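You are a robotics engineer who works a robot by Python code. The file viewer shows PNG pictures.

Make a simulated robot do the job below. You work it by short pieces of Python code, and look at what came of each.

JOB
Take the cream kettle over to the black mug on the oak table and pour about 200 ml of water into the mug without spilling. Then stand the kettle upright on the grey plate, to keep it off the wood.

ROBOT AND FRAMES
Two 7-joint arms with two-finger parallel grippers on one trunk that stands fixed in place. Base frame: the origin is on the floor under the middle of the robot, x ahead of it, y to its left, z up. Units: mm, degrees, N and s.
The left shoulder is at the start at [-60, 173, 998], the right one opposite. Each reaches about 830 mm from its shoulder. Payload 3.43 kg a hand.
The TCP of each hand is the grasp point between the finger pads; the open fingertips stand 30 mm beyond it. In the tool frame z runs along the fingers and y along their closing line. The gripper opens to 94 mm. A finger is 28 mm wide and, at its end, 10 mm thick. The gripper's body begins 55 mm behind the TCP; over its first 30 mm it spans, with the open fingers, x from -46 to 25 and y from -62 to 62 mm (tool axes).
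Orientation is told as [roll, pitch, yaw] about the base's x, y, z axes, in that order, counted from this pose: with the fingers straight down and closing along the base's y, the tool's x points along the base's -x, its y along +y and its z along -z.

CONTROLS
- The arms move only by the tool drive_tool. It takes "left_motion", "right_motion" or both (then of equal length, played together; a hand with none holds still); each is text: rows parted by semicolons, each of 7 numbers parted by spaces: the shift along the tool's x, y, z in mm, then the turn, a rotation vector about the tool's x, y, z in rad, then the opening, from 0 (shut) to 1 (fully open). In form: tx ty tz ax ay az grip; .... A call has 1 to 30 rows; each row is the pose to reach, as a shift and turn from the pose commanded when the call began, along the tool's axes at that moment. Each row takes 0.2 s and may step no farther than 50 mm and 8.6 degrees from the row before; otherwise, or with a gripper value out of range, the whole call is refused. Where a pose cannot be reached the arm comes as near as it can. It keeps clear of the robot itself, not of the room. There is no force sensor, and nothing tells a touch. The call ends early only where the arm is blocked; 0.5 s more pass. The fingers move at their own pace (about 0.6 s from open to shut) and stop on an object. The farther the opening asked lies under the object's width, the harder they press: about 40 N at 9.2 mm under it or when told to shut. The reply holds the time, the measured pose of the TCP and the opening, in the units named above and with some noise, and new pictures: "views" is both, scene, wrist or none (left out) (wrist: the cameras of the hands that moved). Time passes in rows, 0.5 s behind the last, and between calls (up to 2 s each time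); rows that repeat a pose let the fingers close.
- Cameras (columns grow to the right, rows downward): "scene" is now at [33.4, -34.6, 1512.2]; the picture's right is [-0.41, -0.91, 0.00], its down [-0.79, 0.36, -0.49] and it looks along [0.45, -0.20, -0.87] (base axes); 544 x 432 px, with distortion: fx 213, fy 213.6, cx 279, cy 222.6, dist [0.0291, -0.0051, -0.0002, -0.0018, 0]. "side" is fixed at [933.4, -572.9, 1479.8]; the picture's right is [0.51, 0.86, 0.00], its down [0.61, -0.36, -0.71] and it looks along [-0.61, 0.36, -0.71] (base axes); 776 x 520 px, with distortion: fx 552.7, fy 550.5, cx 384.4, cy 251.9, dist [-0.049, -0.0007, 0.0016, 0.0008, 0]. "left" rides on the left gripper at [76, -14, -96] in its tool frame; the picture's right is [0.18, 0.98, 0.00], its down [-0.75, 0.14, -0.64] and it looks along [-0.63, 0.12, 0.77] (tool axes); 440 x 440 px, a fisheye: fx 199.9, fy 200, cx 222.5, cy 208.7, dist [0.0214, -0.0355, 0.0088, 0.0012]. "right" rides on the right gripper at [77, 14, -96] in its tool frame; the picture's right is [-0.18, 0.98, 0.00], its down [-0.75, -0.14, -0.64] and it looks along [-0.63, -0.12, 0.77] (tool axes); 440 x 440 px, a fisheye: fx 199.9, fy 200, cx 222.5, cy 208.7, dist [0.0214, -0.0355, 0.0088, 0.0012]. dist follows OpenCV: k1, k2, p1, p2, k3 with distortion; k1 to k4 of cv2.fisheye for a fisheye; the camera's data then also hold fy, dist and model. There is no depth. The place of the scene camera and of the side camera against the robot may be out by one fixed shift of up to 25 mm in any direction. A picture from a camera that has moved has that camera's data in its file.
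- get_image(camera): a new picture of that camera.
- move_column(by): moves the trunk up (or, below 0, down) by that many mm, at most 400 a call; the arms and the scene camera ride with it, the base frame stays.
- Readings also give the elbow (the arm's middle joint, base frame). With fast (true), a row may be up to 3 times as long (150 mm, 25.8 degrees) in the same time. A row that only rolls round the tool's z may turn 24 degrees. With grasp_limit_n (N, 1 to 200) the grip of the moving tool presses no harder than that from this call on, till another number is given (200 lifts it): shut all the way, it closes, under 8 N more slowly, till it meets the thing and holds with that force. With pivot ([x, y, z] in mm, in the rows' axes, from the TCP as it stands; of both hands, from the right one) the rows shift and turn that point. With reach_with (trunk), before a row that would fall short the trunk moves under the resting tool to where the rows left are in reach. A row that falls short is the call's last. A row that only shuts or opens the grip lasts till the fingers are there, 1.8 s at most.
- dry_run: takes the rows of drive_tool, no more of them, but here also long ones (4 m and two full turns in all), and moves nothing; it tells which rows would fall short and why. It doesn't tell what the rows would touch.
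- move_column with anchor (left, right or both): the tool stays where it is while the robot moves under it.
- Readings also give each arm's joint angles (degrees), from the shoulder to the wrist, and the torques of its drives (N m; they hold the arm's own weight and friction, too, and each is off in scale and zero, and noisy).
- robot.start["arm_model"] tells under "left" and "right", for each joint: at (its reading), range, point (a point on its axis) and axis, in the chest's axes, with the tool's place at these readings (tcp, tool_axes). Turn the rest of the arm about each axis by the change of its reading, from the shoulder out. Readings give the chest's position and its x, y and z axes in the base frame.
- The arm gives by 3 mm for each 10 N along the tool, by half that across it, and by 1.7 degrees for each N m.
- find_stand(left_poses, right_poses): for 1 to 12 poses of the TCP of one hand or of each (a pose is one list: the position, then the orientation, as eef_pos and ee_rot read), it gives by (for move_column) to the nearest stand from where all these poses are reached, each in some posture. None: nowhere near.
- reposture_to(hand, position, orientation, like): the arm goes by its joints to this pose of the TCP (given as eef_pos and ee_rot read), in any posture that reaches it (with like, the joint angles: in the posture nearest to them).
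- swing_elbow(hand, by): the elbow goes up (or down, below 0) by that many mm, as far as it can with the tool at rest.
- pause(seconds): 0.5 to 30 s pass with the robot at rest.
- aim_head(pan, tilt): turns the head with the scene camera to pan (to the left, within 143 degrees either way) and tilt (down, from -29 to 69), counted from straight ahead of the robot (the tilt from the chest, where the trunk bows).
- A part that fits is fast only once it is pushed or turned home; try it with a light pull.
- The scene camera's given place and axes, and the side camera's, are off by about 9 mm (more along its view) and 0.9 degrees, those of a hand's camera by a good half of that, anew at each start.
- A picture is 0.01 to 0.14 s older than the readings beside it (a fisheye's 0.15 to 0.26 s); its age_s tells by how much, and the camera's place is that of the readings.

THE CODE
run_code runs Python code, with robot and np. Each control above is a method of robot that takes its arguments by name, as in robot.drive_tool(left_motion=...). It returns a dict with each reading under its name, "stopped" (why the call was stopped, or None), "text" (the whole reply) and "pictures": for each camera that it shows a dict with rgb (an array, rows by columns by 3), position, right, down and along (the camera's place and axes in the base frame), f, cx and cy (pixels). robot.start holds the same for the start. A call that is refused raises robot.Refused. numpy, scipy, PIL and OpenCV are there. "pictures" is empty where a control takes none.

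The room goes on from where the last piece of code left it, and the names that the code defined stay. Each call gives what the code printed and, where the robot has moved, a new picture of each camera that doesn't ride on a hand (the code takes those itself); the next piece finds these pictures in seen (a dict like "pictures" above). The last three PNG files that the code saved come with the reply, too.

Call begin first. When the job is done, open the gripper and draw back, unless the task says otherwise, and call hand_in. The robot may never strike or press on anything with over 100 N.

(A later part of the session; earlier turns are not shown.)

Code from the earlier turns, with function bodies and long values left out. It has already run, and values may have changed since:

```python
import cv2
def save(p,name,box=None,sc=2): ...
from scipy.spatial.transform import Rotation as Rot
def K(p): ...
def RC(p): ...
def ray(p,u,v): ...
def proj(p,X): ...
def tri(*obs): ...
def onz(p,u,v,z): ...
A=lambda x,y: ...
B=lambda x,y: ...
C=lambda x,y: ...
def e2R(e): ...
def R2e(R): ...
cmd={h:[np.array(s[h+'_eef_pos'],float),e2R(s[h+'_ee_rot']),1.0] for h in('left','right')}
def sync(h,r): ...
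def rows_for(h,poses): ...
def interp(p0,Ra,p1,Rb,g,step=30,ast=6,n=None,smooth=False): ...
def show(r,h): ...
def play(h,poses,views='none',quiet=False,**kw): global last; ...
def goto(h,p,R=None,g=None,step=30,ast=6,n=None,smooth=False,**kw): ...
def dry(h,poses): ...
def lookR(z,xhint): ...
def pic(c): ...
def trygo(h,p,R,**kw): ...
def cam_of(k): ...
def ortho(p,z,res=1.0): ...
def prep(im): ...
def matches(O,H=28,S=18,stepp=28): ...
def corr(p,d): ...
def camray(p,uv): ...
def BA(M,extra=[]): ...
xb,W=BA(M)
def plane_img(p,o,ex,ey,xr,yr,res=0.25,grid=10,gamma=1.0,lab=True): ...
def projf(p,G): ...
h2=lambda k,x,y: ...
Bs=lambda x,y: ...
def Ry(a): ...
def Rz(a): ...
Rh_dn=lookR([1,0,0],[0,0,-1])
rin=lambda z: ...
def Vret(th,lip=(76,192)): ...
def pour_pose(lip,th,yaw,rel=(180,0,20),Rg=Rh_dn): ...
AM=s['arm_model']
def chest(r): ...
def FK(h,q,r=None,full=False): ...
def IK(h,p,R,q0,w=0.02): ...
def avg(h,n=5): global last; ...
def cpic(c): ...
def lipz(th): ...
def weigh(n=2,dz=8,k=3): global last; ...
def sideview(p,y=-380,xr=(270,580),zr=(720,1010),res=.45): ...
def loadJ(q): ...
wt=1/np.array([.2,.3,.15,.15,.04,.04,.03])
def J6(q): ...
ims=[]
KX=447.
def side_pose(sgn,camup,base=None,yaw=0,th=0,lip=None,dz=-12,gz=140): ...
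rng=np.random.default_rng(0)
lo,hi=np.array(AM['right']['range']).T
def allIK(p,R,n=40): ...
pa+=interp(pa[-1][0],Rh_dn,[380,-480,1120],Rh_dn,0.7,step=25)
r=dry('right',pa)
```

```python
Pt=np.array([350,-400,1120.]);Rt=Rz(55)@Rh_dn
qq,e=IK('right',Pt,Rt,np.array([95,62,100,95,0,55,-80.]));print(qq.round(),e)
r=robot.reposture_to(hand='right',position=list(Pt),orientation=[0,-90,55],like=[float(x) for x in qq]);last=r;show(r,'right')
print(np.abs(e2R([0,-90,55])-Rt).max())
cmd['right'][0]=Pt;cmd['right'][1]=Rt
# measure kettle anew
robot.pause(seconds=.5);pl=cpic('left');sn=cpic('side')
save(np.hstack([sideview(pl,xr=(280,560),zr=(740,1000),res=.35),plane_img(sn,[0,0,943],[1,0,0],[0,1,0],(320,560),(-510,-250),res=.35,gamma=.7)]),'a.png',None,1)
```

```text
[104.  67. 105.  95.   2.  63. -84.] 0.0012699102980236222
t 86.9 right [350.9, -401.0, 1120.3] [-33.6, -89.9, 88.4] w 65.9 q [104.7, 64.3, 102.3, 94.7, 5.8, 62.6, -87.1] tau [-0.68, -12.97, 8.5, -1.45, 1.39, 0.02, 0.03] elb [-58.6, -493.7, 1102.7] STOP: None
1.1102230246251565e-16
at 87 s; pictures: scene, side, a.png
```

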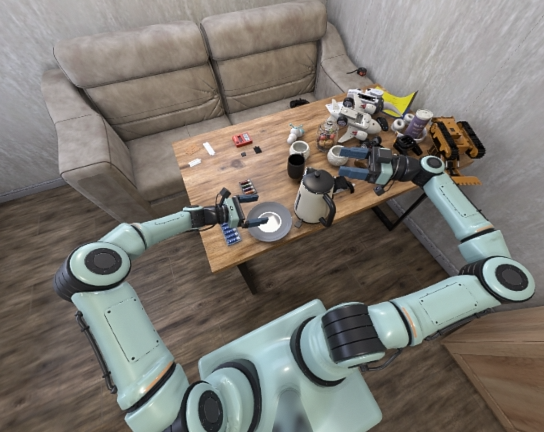

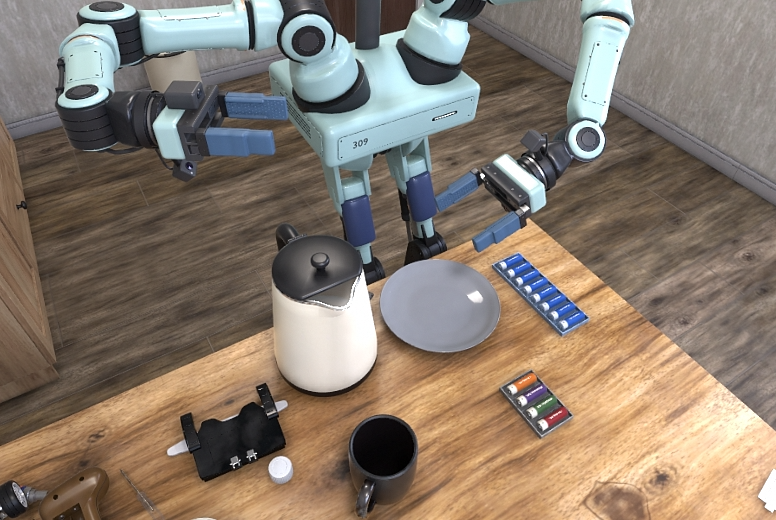

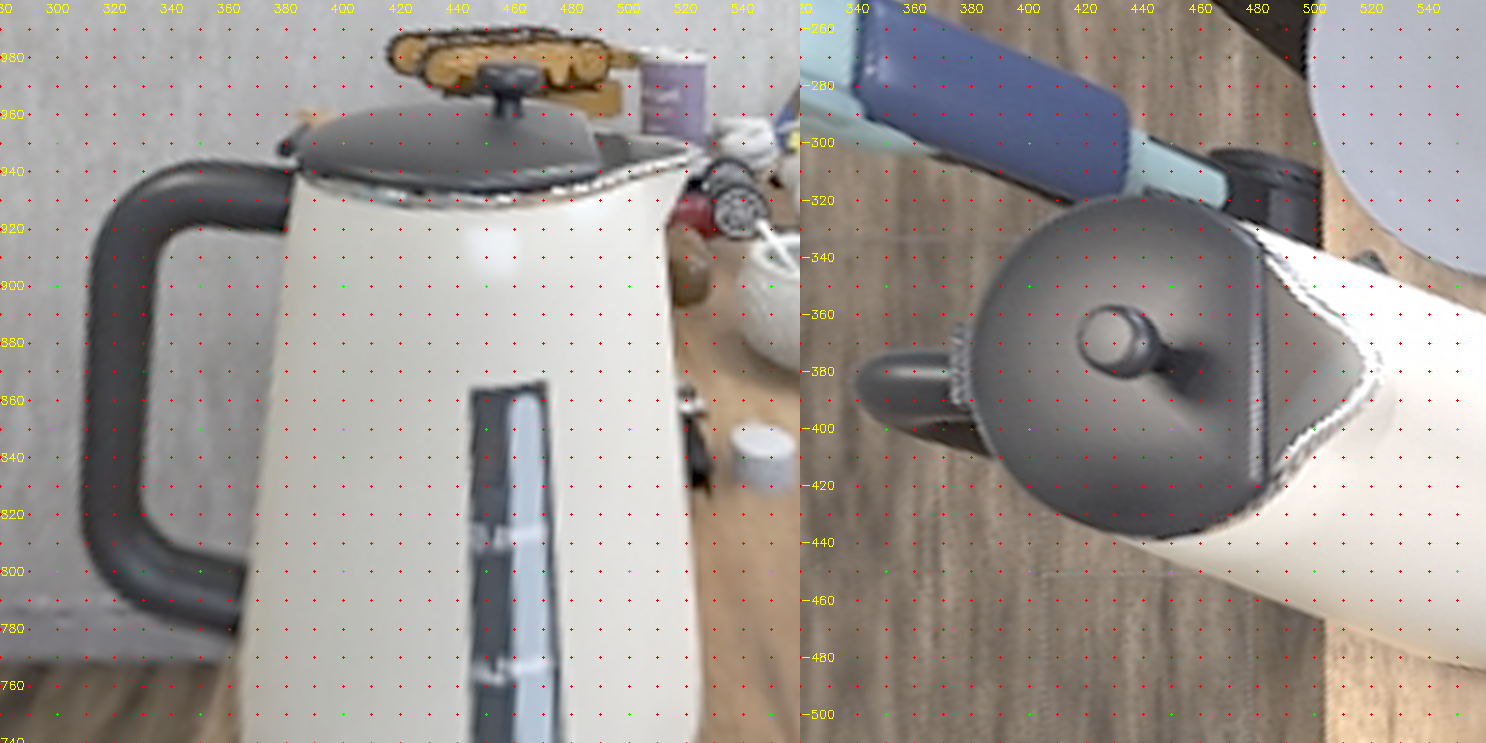

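```python
BAR=np.array([322.5,-380,892.]);Rs=Ry(3.2)@lookR([0,1,0],[0,0,-1])
def gp(yaw,d,dzw=0,g=.56):
    R=Rz(yaw)@Rs;return (BAR+R[:,2]*d+[0,0,dzw],R,g)
way=[gp(-22,-62,150),gp(-20,-58,0),gp(-14,-30),gp(-6,-5),gp(0,12)]
# later path for the dry run
TK=np.array([-124.,12,141])
def kpose(base=None,yaw=0,th=0,lip=None,g=0.):
    Rk=Rz(yaw)@Ry(th)
    if lip is not None: base=np.array(lip,float)-Rk@[79,0,193]
    return (np.array(base,float)+Rk@TK,Rk@Rs,g)
later=[kpose([446.5,-380,800]),kpose([460,-370,810],-15),kpose([500,-335,810],-35)]
for th in(15,30,45,55,65,75,85): later.append(kpose(lip=[650,-398,lipz(th)],yaw=-35,th=th))
later+=[later[-4],later[2],kpose([462,-179,810],-20),kpose([462,-179,757],-20)]
dry('right',way+later)
q=np.array(last['right_joint angles'])
for p,R,_ in way+later:
    q,e=IK('right',p,R,q);print(p,q.round(),round(e,1))
```

```text
every row is in reach
[ 299.27 -437.49 1042.  ] [101.  71.  95.  82.   1.  87. -90.] 0.0
[ 302.66 -434.5   892.  ] [  95.   84.   84.   71.  -10.   92. -102.] 0.0
[ 315.24 -409.11  892.  ] [  91.   84.   83.   71.  -11.   94. -102.] 0.0
[ 321.98 -384.97  892.  ] [  86.   84.   82.   69.  -12.   98. -102.] 0.0
[ 322.5 -368.   892. ] [  82.   84.   81.   69.  -13.  102. -102.] 0.0
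[ 322.5 -368.   941. ] [ 84.  80.  84.  73.  -9. 100. -97.] 0.0
[ 343.33 -326.32  951.  ] [ 93.  80.  86.  92.  -8.  75. -95.] 0.0
[ 405.31 -254.05  951.  ] [ 92.  83.  85. 111.  -9.  36. -94.] 0.0
[ 485.24 -267.98  971.74] [ 78.  78.  84.  94.  -2.  40. -81.] 0.0
[ 491.58 -272.42 1006.61] [ 77.  72.  83.  93.   5.  41. -67.] 0.0
[ 509.18 -284.75 1026.24] [ 74.  68.  81.  87.  11.  44. -53.] 0.0
[ 526.61 -296.95 1030.16] [ 71.  66.  78.  80.  13.  48. -44.] 0.0
[ 548.   -311.93 1038.  ] [ 66.  65.  74.  71.  15.  53. -33.] 0.0
[ 572.7  -329.22 1058.62] [ 59.  64.  71.  59.  17.  60. -20.] 0.0
[ 599.96 -348.31 1073.7 ] [49. 66. 66. 39. 16. 70. -6.] 0.0
[ 526.61 -296.95 1030.16] [ 71.  69.  82.  80.   7.  47. -40.] 0.0
[ 405.31 -254.05  951.  ] [ 92.  88.  89. 111. -20.  37. -85.] 0.0
[ 349.58 -125.31  951.  ] [ 87.  87.  82. 125. -23.  32. -84.] 0.0
[ 349.58 -125.31  898.  ] [ 87.  93.  77. 120. -26.  35. -89.] 0.0
at 87 s; pictures: scene, side
```

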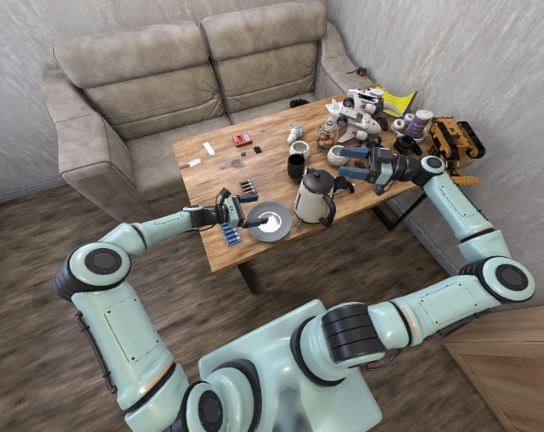

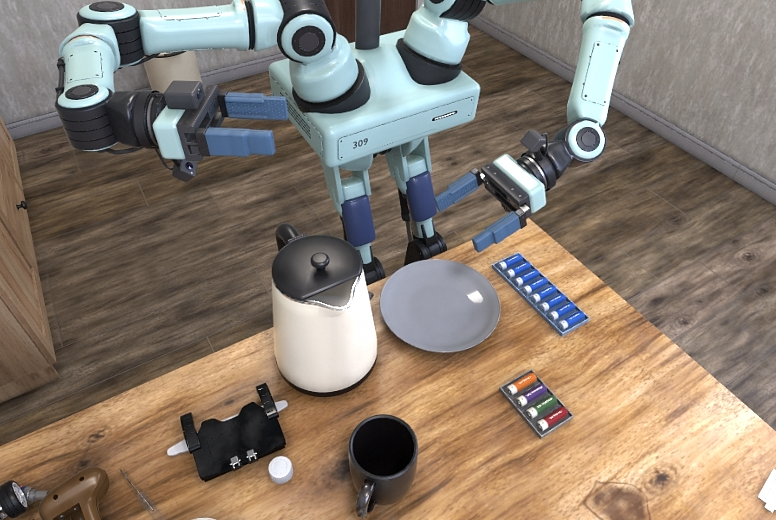

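```python
def through(h,ways,step=20,ast=5,**kw):
    pa=[];p0,Ra,_=cmd[h]
    for p,R,g_ in ways:
        pa+=interp(p0,Ra,p,R,g_,step,ast);p0,Ra=np.array(p,float),R
    return play(h,pa,**kw)
through('right',way[:2])
a=avg('right',4);print(a[0],np.degrees(Rot.from_matrix(a[1]@cmd['right'][1].T).as_rotvec()),a[2],a[3]);base_pre=a
pl=cpic('left');pr=cpic('right');save(pr,'b.png')
save(np.hstack([sideview(pl,xr=(250,430),zr=(780,980),res=.3),sideview(pr,xr=(250,430),zr=(780,980),res=.3)]),'a.png',None,1)
```

```text
t 90.9 right [300.3, -434.5, 891.6] [90.4, -87.0, -20.4] w 52.7 q [95.0, 83.3, 82.9, 71.4, -9.0, 91.9, -103.1] tau [-0.71, -15.31, 7.03, 0.6, 1.41, 0.26, 0.01] elb [-17.1, -487.0, 981.3] STOP: None
[ 300.6  -434.58  891.95] [-0.01  0.   -0.02] [ -0.48 -15.57   7.31   1.     1.51   0.26   0.03] [  95.    83.3   82.9   71.3   -9.    91.9 -103.1]
at 93 s; pictures: scene, side, b.png, a.png
```

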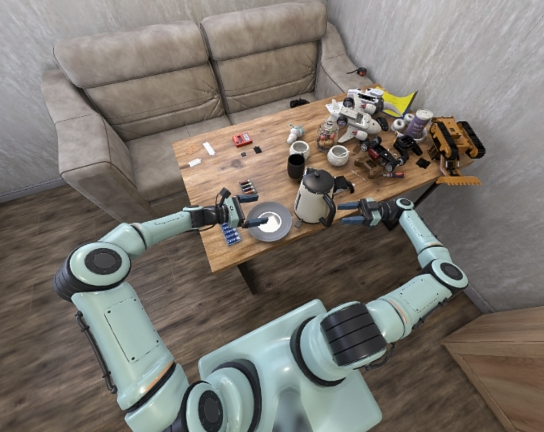

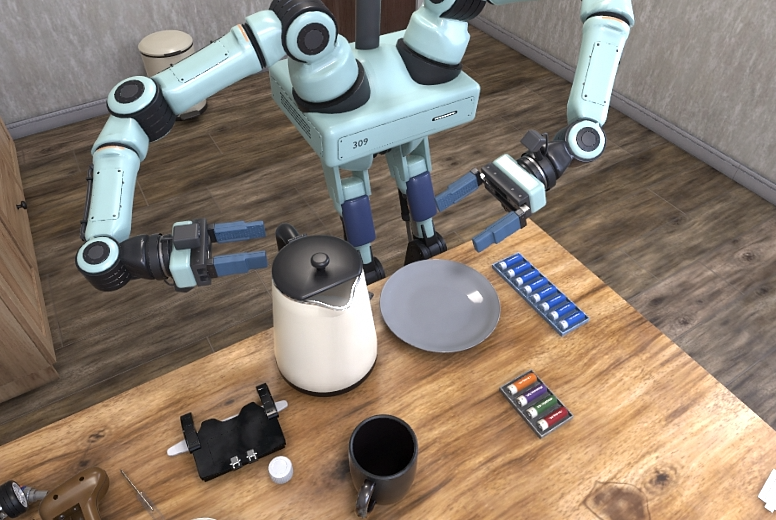

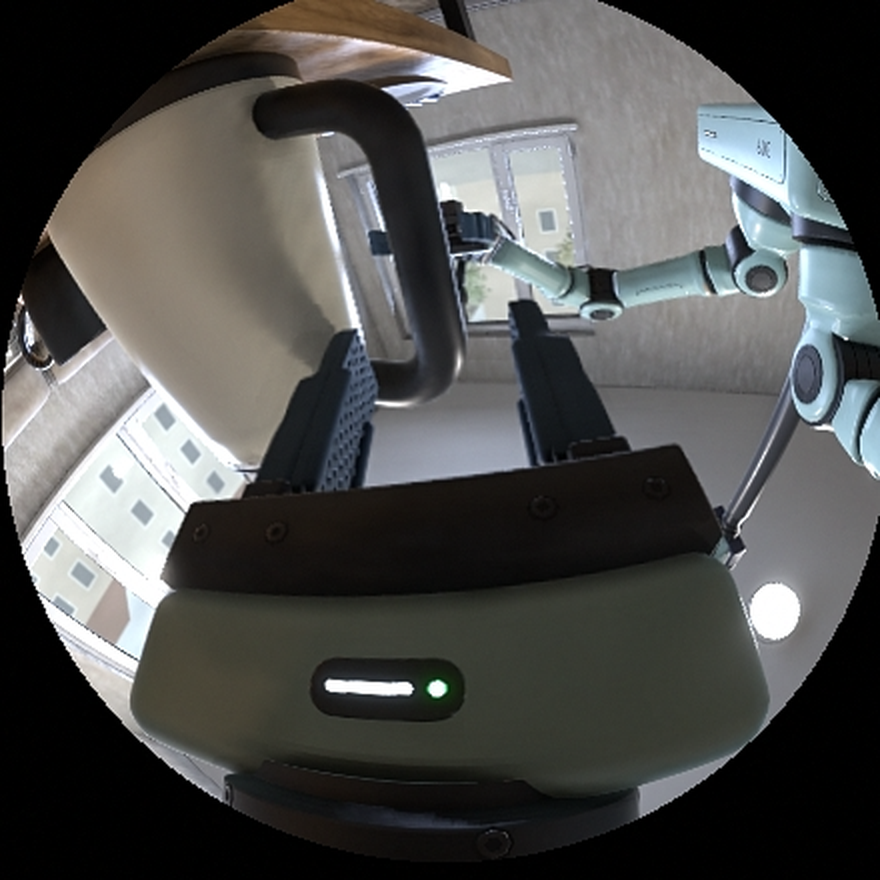

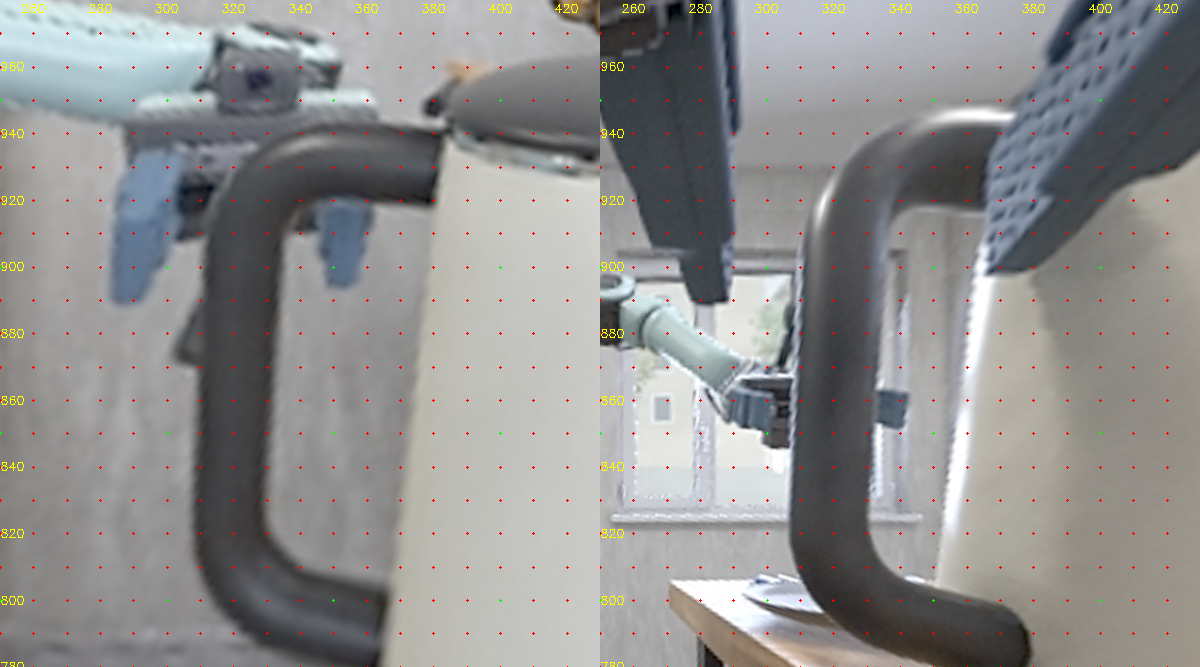

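```python
through('right',way[2:],step=8,ast=2)
a=avg('right',4);print(a[0],np.degrees(Rot.from_matrix(a[1]@cmd['right'][1].T).as_rotvec()),a[2],a[3]);base_g=a
pl=cpic('left');pr=cpic('right');save(pr,'b.png')
save(np.hstack([sideview(pl,xr=(250,430),zr=(780,980),res=.3),sideview(pr,xr=(250,430),zr=(780,980),res=.3)]),'a.png',None,1)
```

```text
t 95.8 right [323.0, -368.7, 892.5] [92.2, -86.8, -2.3] w 52.7 q [82.3, 83.0, 79.4, 68.3, -11.6, 101.7, -103.1] tau [-1.78, -15.49, 6.75, 0.46, 1.36, 0.33, 0.0] elb [50.2, -480.3, 980.1] STOP: None
[ 323.   -368.68  892.3 ] [ 0.11 -0.   -0.1 ] [ -1.52 -15.76   7.05   0.91   1.47   0.24   0.03] [  82.2   83.    79.4   68.2  -11.6  101.7 -103.1]
at 98 s; pictures: scene, side, b.png, a.png
```

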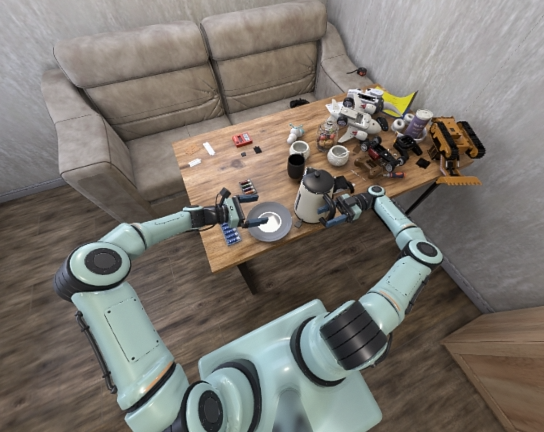

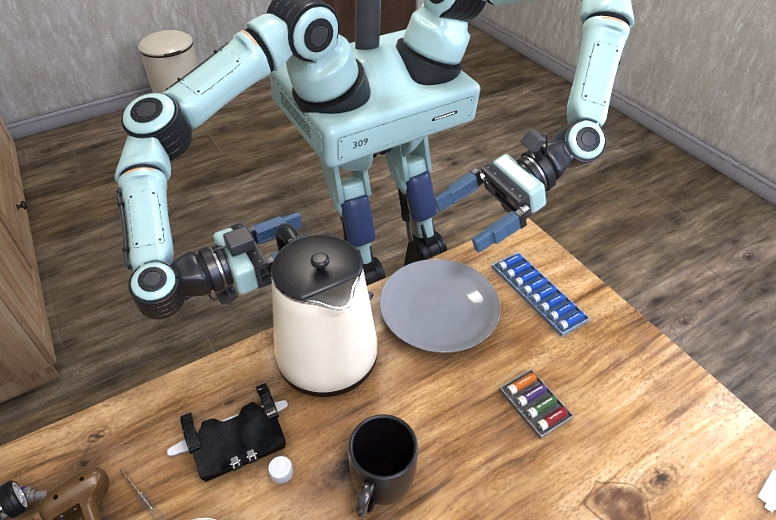

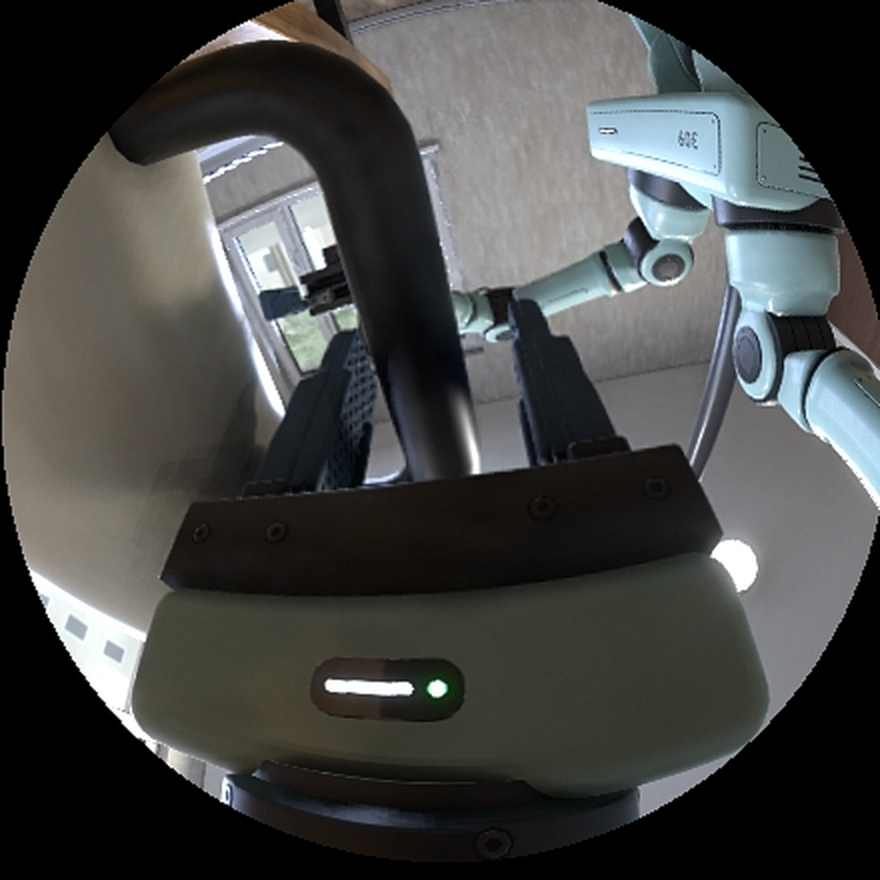

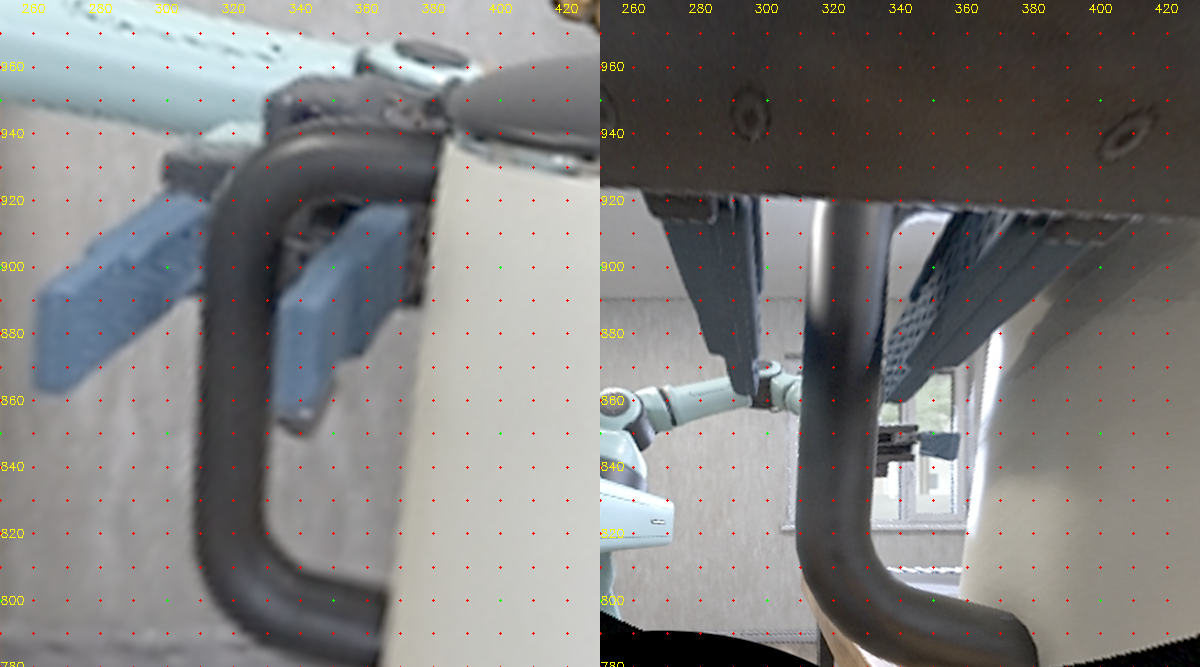

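```python
pG,RG,_=way[-1]
goto('right',pG,g=0.34,n=3,quiet=True)
goto('right',pG,g=0.0,n=3)
a=avg('right',3);print(a[0],a[2],last['right_width']); G0=(a[0],a[1])
pr_g=cpic('right');pl_g=cpic('left');side_g=cpic('side')
goto('right',pG+[0,0,16],n=8,smooth=True)
a=avg('right',3);print(a[0],np.degrees(Rot.from_matrix(a[1]@G0[1].T).as_rotvec()),a[2],last['right_width'])
pr=cpic('right');pl=cpic('left')
save(np.hstack([pr_g['rgb'],pr['rgb']]),'b.png',None,1.8)
save(np.hstack([sideview(pl_g,xr=(250,560)),sideview(pl,xr=(250,560))]),'a.png',None,1)
print(np.linalg.lstsq(J6(a[3])[:,[0,2,4]]*wt[:,None],(a[2]-base_g[2])*wt,rcond=None)[0])
```

```text
t 99.8 right [322.9, -367.7, 891.7] [90.8, -86.5, -0.9] w 27.2 q [82.3, 82.9, 79.3, 68.3, -11.6, 101.5, -102.8] tau [-1.09, -15.64, 6.84, 1.3, 1.33, 0.67, -0.1] elb [51.1, -479.1, 978.6] STOP: None
[ 322.9 -367.7  891.7] [ -1.05 -15.62   6.83   1.34   1.34   0.65  -0.1 ] 27.2
t 103.2 right [323.3, -369.6, 905.3] [94.1, -84.6, -4.2] w 27.8 q [82.6, 81.4, 79.5, 69.5, -9.9, 101.2, -100.1] tau [-2.75, -19.74, 13.25, 2.66, 5.15, 0.94, -0.89] elb [49.5, -481.1, 987.5] STOP: None
[ 323.27 -369.7   905.57] [0.36 1.78 0.12] [ -2.9  -19.35  13.11   2.48   5.05   0.9   -0.91] 27.8
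[ 1.15 16.85 -0.93]
at 105 s; pictures: scene, side, b.png, a.png
```

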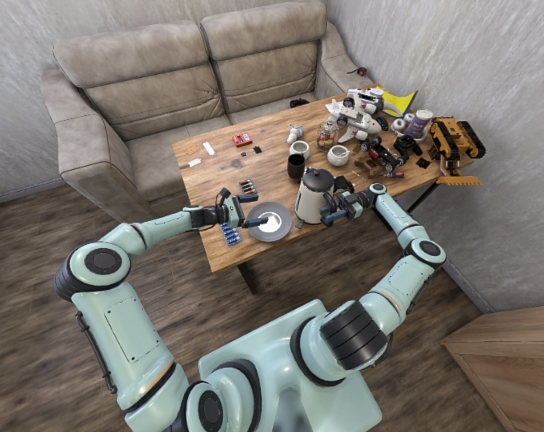

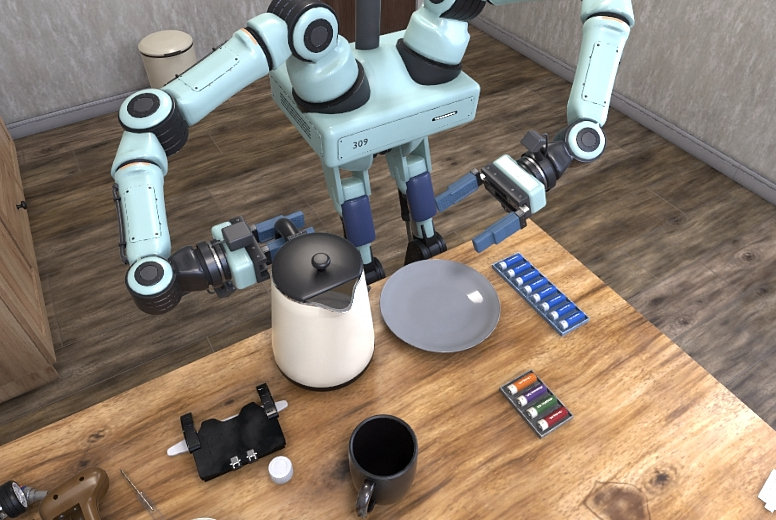

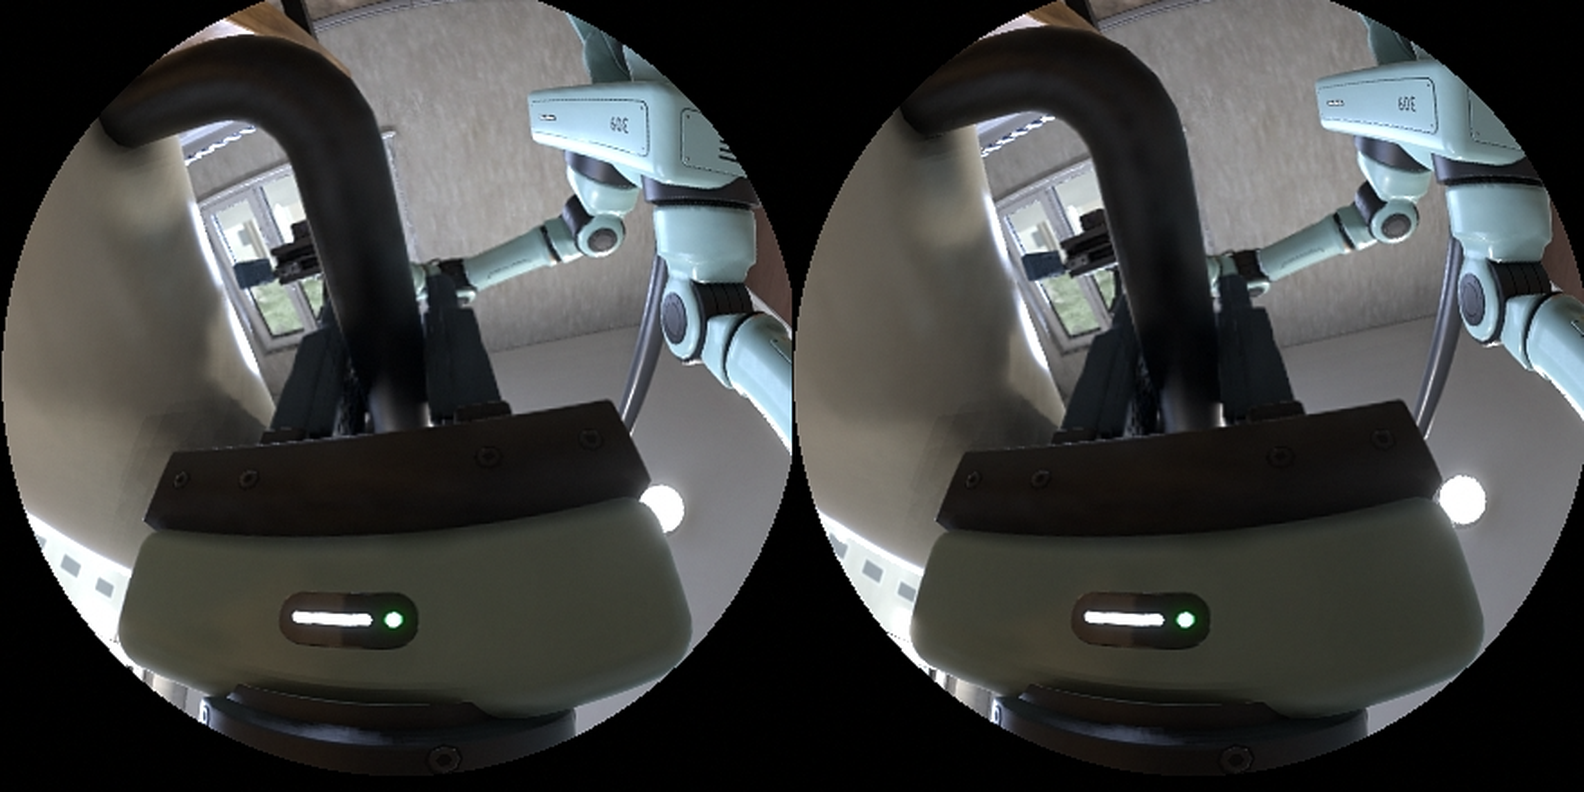

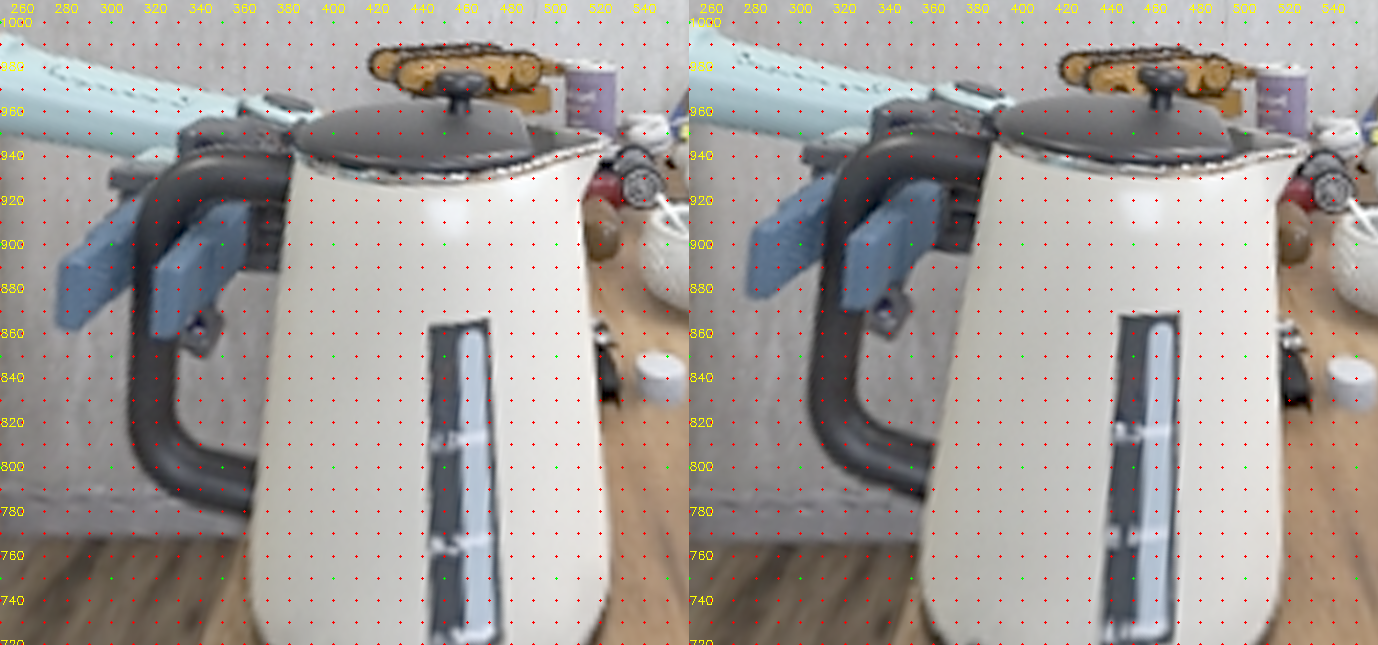

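```python
def fit(a,base=None):
    base=base_g[2] if base is None else base
    J=J6(a[3]);dT=a[2]-base
    for cols in([2,4],[0,2,4],[0,1,2,3,4,5]):
        x=np.linalg.lstsq(J[:,cols]*wt[:,None],dT*wt,rcond=None)[0];print(cols,x,'res',dT-J[:,cols]@x)
print(J6(a[3]));fit(a)
pl1,pr1=pl,pr
goto('right',pG+[0,0,20],Ry(-3)@RG,n=6,smooth=True)
a=avg('right',3);print(a[0],np.degrees(Rot.from_matrix(a[1]@G0[1].T).as_rotvec()),a[2],last['right_width']);fit(a)
pr=cpic('right');pl=cpic('left')
save(np.hstack([pr1['rgb'],pr['rgb']]),'b.png',None,1.8)
save(np.hstack([sideview(pl1,xr=(250,560),zr=(660,1000)),sideview(pl,xr=(250,560),zr=(660,1000))]),'a.png',None,1)
```

```text
[[-0.24 -0.33 -0.1  -0.07  0.34 -0.94]
 [-0.02  0.14 -0.24  0.99  0.12 -0.03]
 [ 0.11 -0.05  0.31  0.11 -0.97 -0.2 ]
 [-0.09  0.28  0.07  0.23 -0.17  0.96]
 [ 0.05 -0.    0.19  0.94 -0.19 -0.26]
 [-0.2  -0.    0.05  0.27 -0.01  0.96]
 [ 0.   -0.    0.    0.    1.    0.01]]
[2, 4] [16.9  -0.94] res [ 0.71  0.5  -0.14  0.16  0.12 -0.28  0.  ]
[0, 2, 4] [ 1.15 16.85 -0.93] res [ 0.98  0.51 -0.24  0.27  0.07 -0.05 -0.01]
[0, 1, 2, 3, 4, 5] [-3.13  2.66 17.27 -0.03 -0.94 -0.94] res [ 0.01  0.13  0.05 -0.   -0.    0.    0.  ]
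t 106.7 right [323.5, -368.2, 911.2] [87.8, -88.9, 2.2] w 29.7 q [83.1, 81.3, 80.9, 70.5, -10.5, 100.8, -103.1] tau [-2.99, -19.78, 14.19, 2.97, 5.56, 0.85, -1.21] elb [46.4, -483.0, 985.6] STOP: None
[ 323.2 -368.4  911.1] [-0.11 -2.27  0.  ] [ -3.36 -19.75  14.18   2.69   5.57   0.79  -1.2 ] 29.7
[2, 4] [19.07 -1.24] res [ 0.58  0.57 -0.07  0.17  0.14 -0.42  0.01]
[0, 2, 4] [ 1.83 19.   -1.23] res [ 1.    0.6  -0.22  0.35  0.06 -0.05 -0.01]
[0, 1, 2, 3, 4, 5] [-2.84  3.07 19.47 -0.04 -1.24 -1.03] res [ 0.01  0.19  0.07 -0.   -0.    0.    0.  ]
at 108 s; pictures: scene, side, b.png, a.png
```

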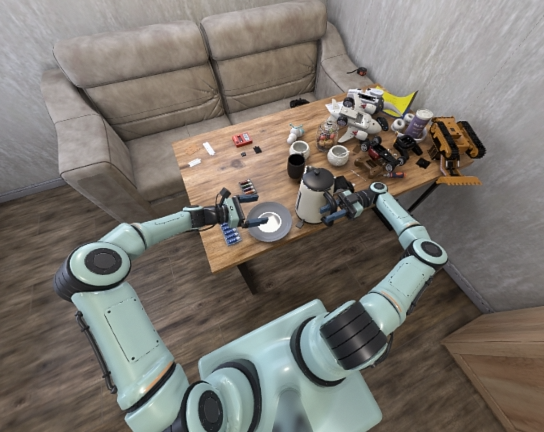

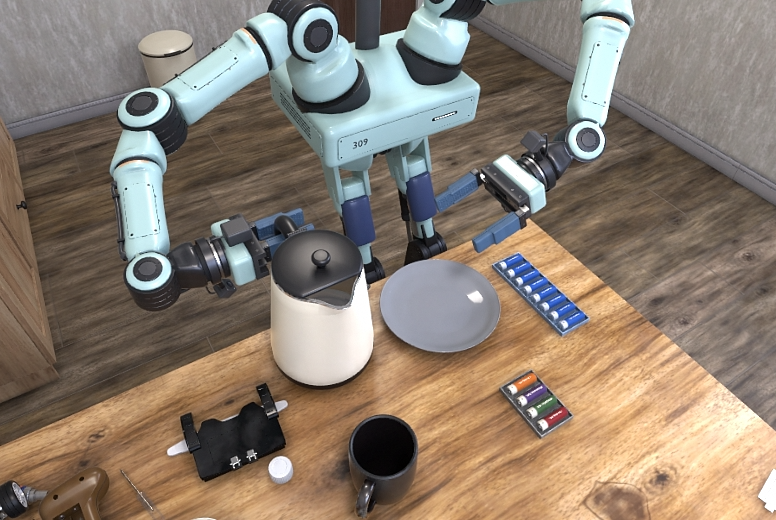

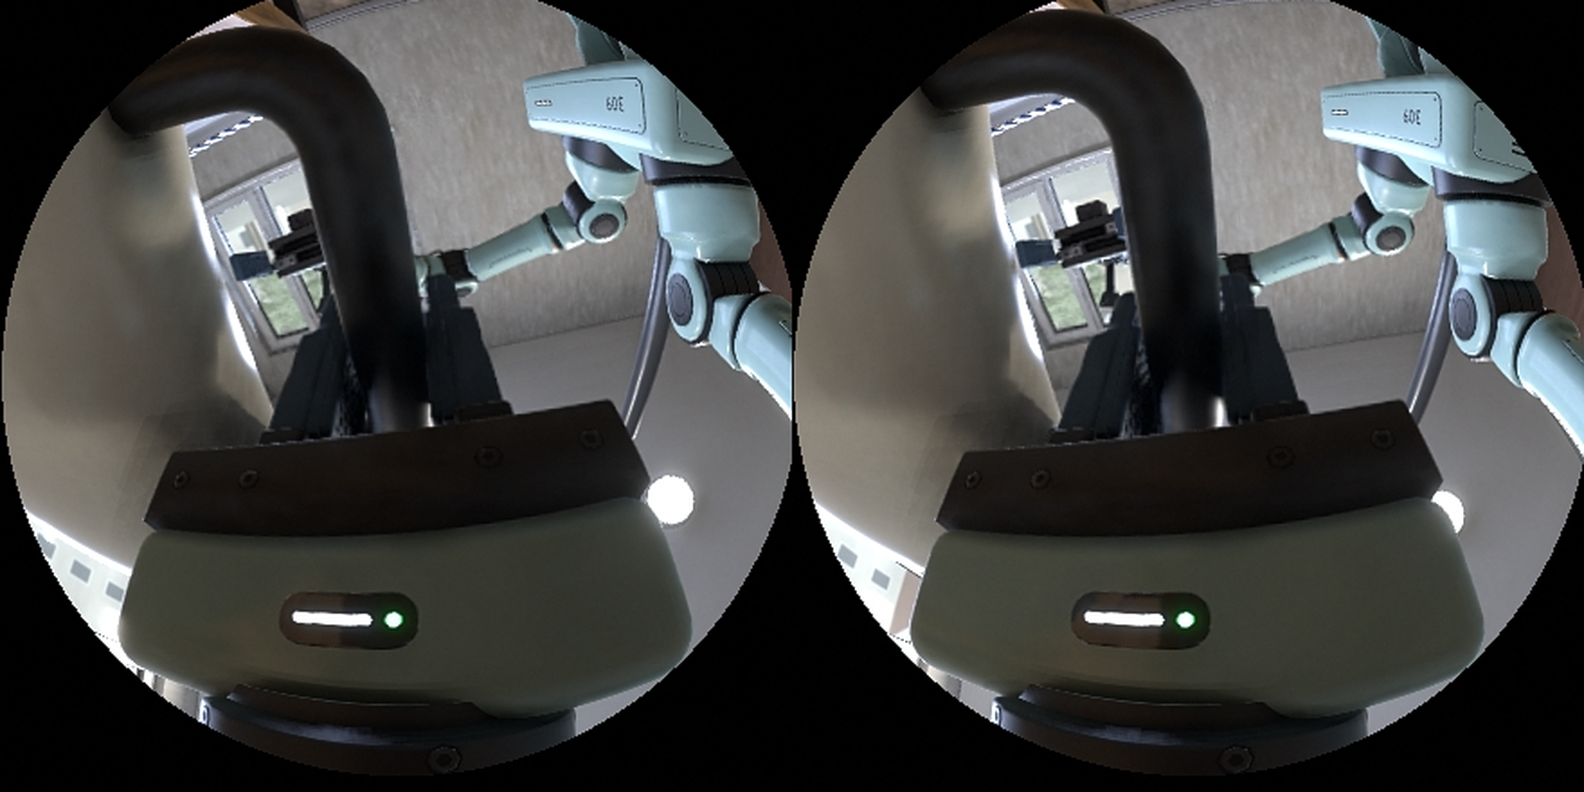

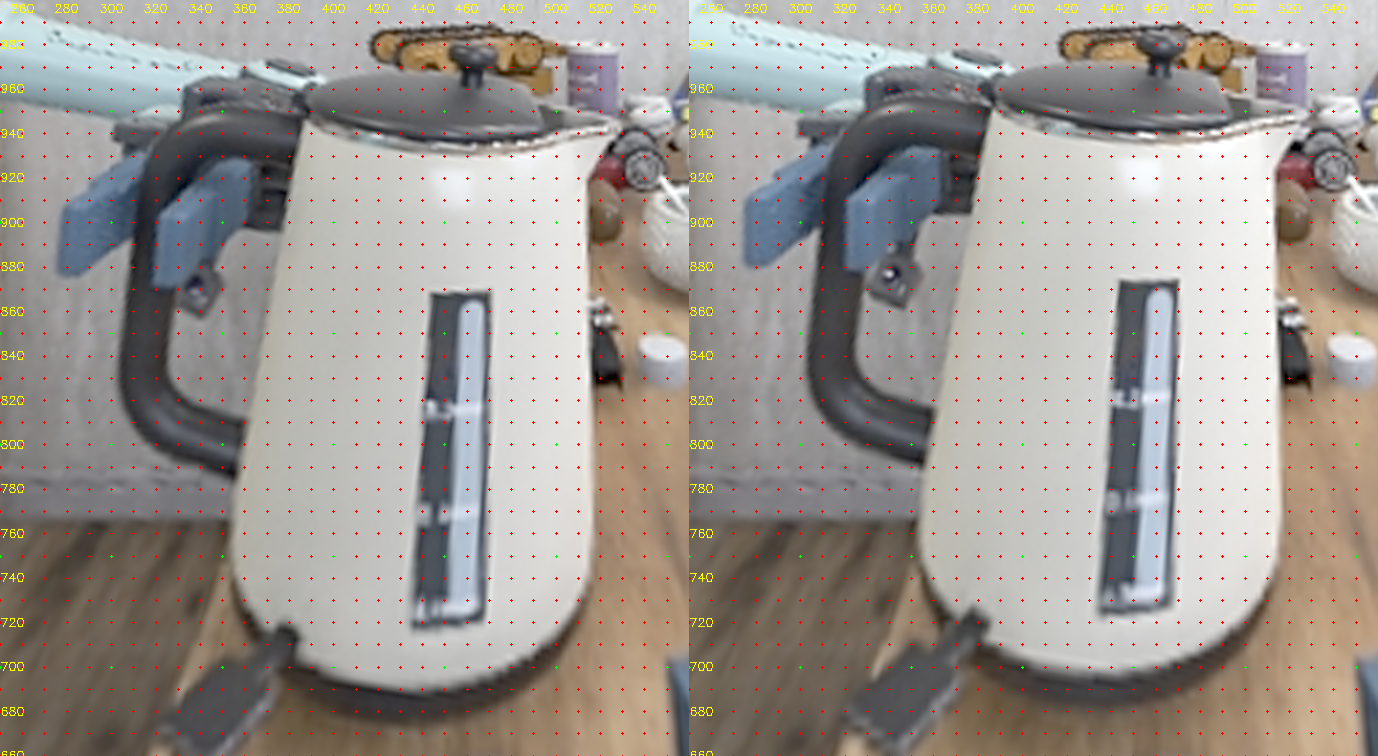

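```python
pl1,pr1=pl,pr
goto('right',pG+[0,0,35],Ry(-3)@RG,n=7,smooth=True)
a=avg('right',3);print(a[0],np.degrees(Rot.from_matrix(a[1]@G0[1].T).as_rotvec()),a[2],last['right_width']);fit(a)
pr=cpic('right');pl=cpic('left')
save(np.hstack([pr1['rgb'],pr['rgb']]),'b.png',None,1.8)
save(np.hstack([sideview(pl1,xr=(250,560),zr=(660,1020)),sideview(pl,xr=(250,560),zr=(660,1020))]),'a.png',None,1)
```

```text
t 111.2 right [325.9, -367.0, 927.9] [85.7, -89.6, 4.3] w 30.9 q [84.1, 80.4, 82.3, 72.7, -9.9, 100.1, -102.0] tau [-3.42, -19.8, 14.37, 2.49, 5.59, 0.68, -1.15] elb [43.4, -485.1, 996.3] STOP: None
[ 325.7 -367.1  927.9] [-0.08 -3.07  0.  ] [ -3.37 -19.42  14.35   2.59   5.58   0.69  -1.17] 30.9
[2, 4] [19.19 -1.21] res [ 0.58  0.77  0.02  0.16  0.11 -0.4   0.01]
[0, 2, 4] [ 1.73 19.12 -1.2 ] res [ 0.96  0.79 -0.11  0.34  0.05 -0.05 -0.01]
[0, 1, 2, 3, 4, 5] [-2.7   2.85 19.47 -0.02 -1.21 -0.97] res [ 0.03  0.43  0.16 -0.   -0.01  0.    0.  ]
at 113 s; pictures: scene, side, b.png, a.png
```

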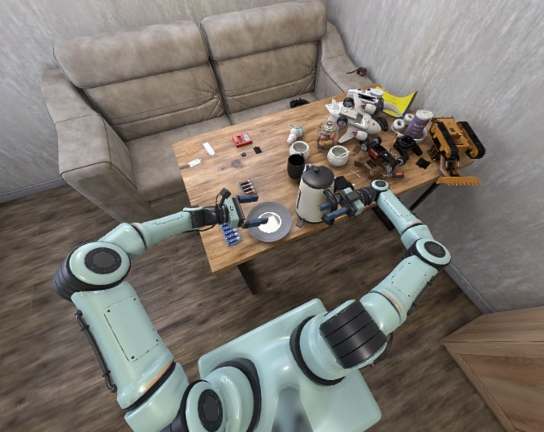

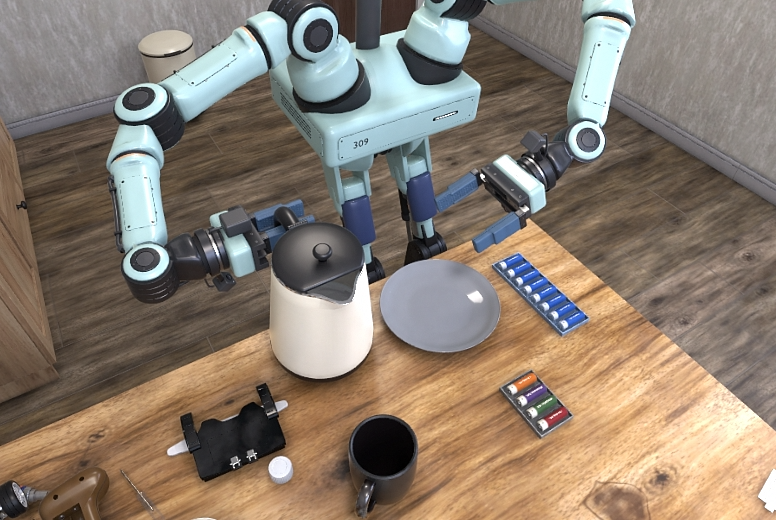

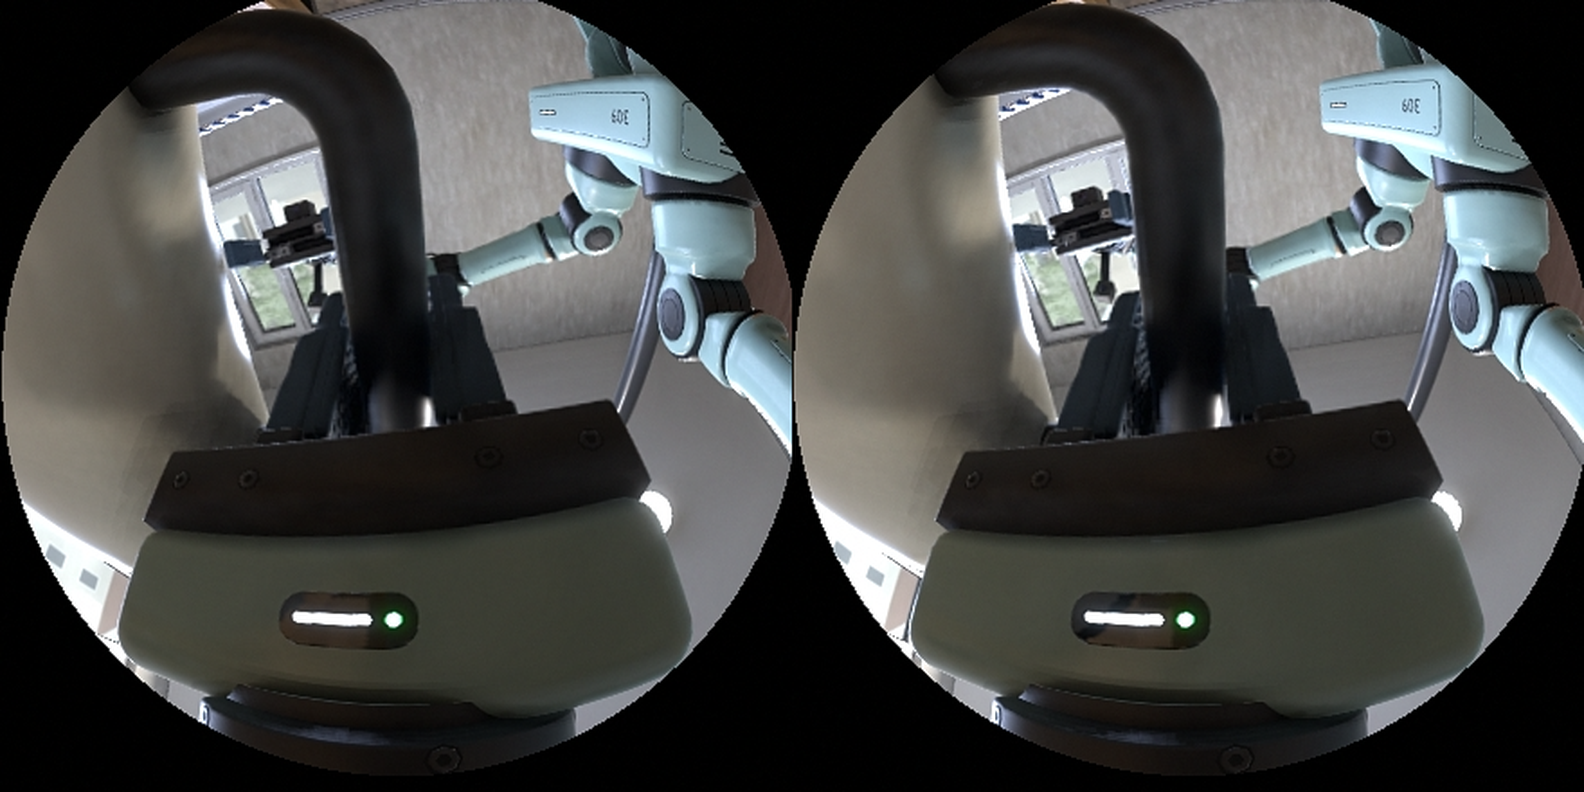

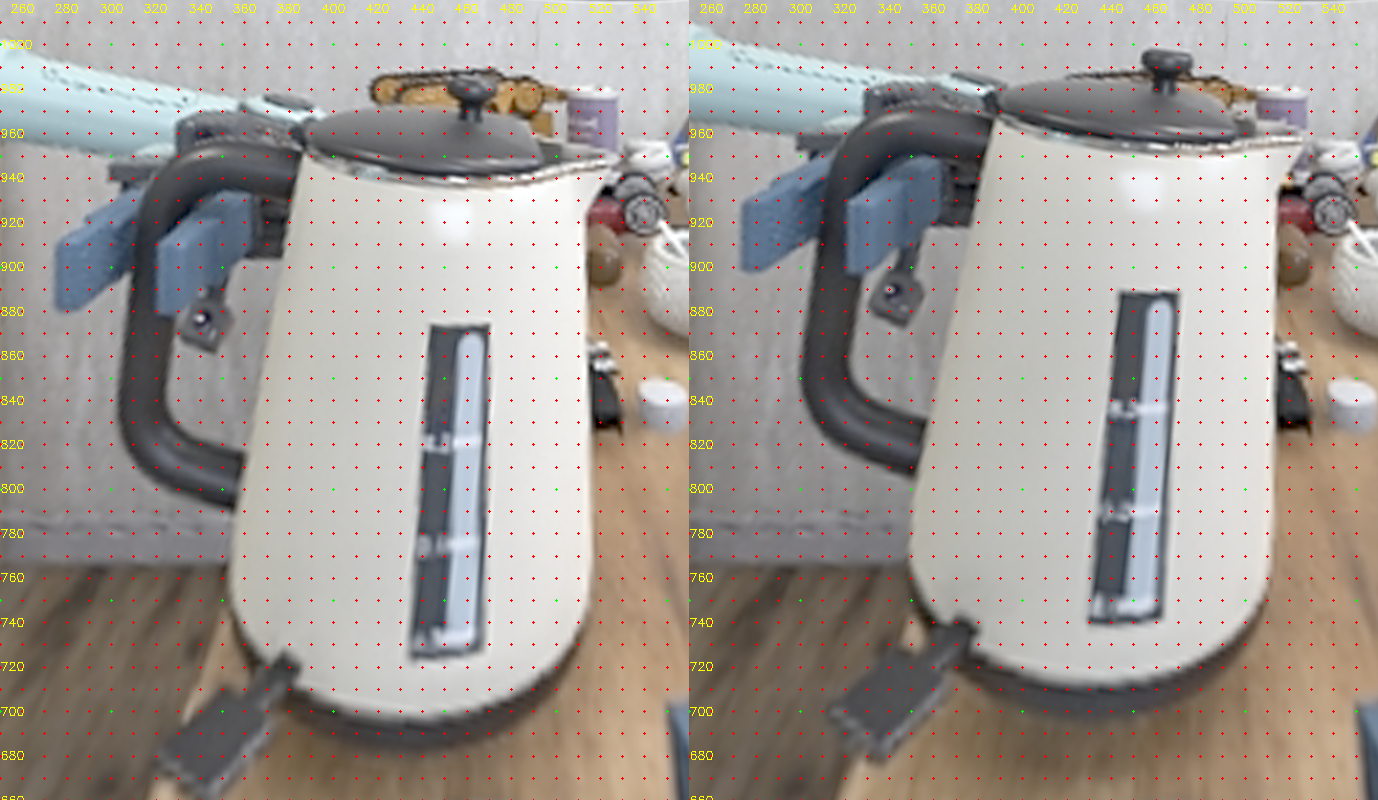

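```python
for i in range(6):
    r=robot.pause(seconds=1.0);last=r;print(r['time_s'],r['right_width'],r['right_joint torques'],r['right_eef_pos'])
pl1=pl;pl=cpic('left')
save(np.hstack([sideview(pl1,xr=(250,560),zr=(660,1020)),sideview(pl,xr=(250,560),zr=(660,1020))]),'a.png',None,1)
```

```text
113.7 30.9 [-3.33, -19.42, 14.38, 2.59, 5.59, 0.69, -1.17] [325.7, -367.1, 927.9]
114.7 30.9 [-3.45, -19.53, 14.35, 2.6, 5.58, 0.7, -1.17] [325.7, -367.1, 927.9]
115.7 30.9 [-3.33, -19.5, 14.36, 2.59, 5.59, 0.69, -1.17] [325.7, -367.1, 927.9]
116.7 30.9 [-3.38, -19.54, 14.38, 2.6, 5.58, 0.7, -1.16] [325.7, -367.1, 927.9]
117.7 30.9 [-3.39, -19.46, 14.37, 2.63, 5.59, 0.68, -1.16] [325.7, -367.1, 927.9]
118.7 30.9 [-3.33, -19.44, 14.37, 2.58, 5.59, 0.69, -1.17] [325.7, -367.1, 927.9]
at 119 s; pictures: scene, side, a.png
```

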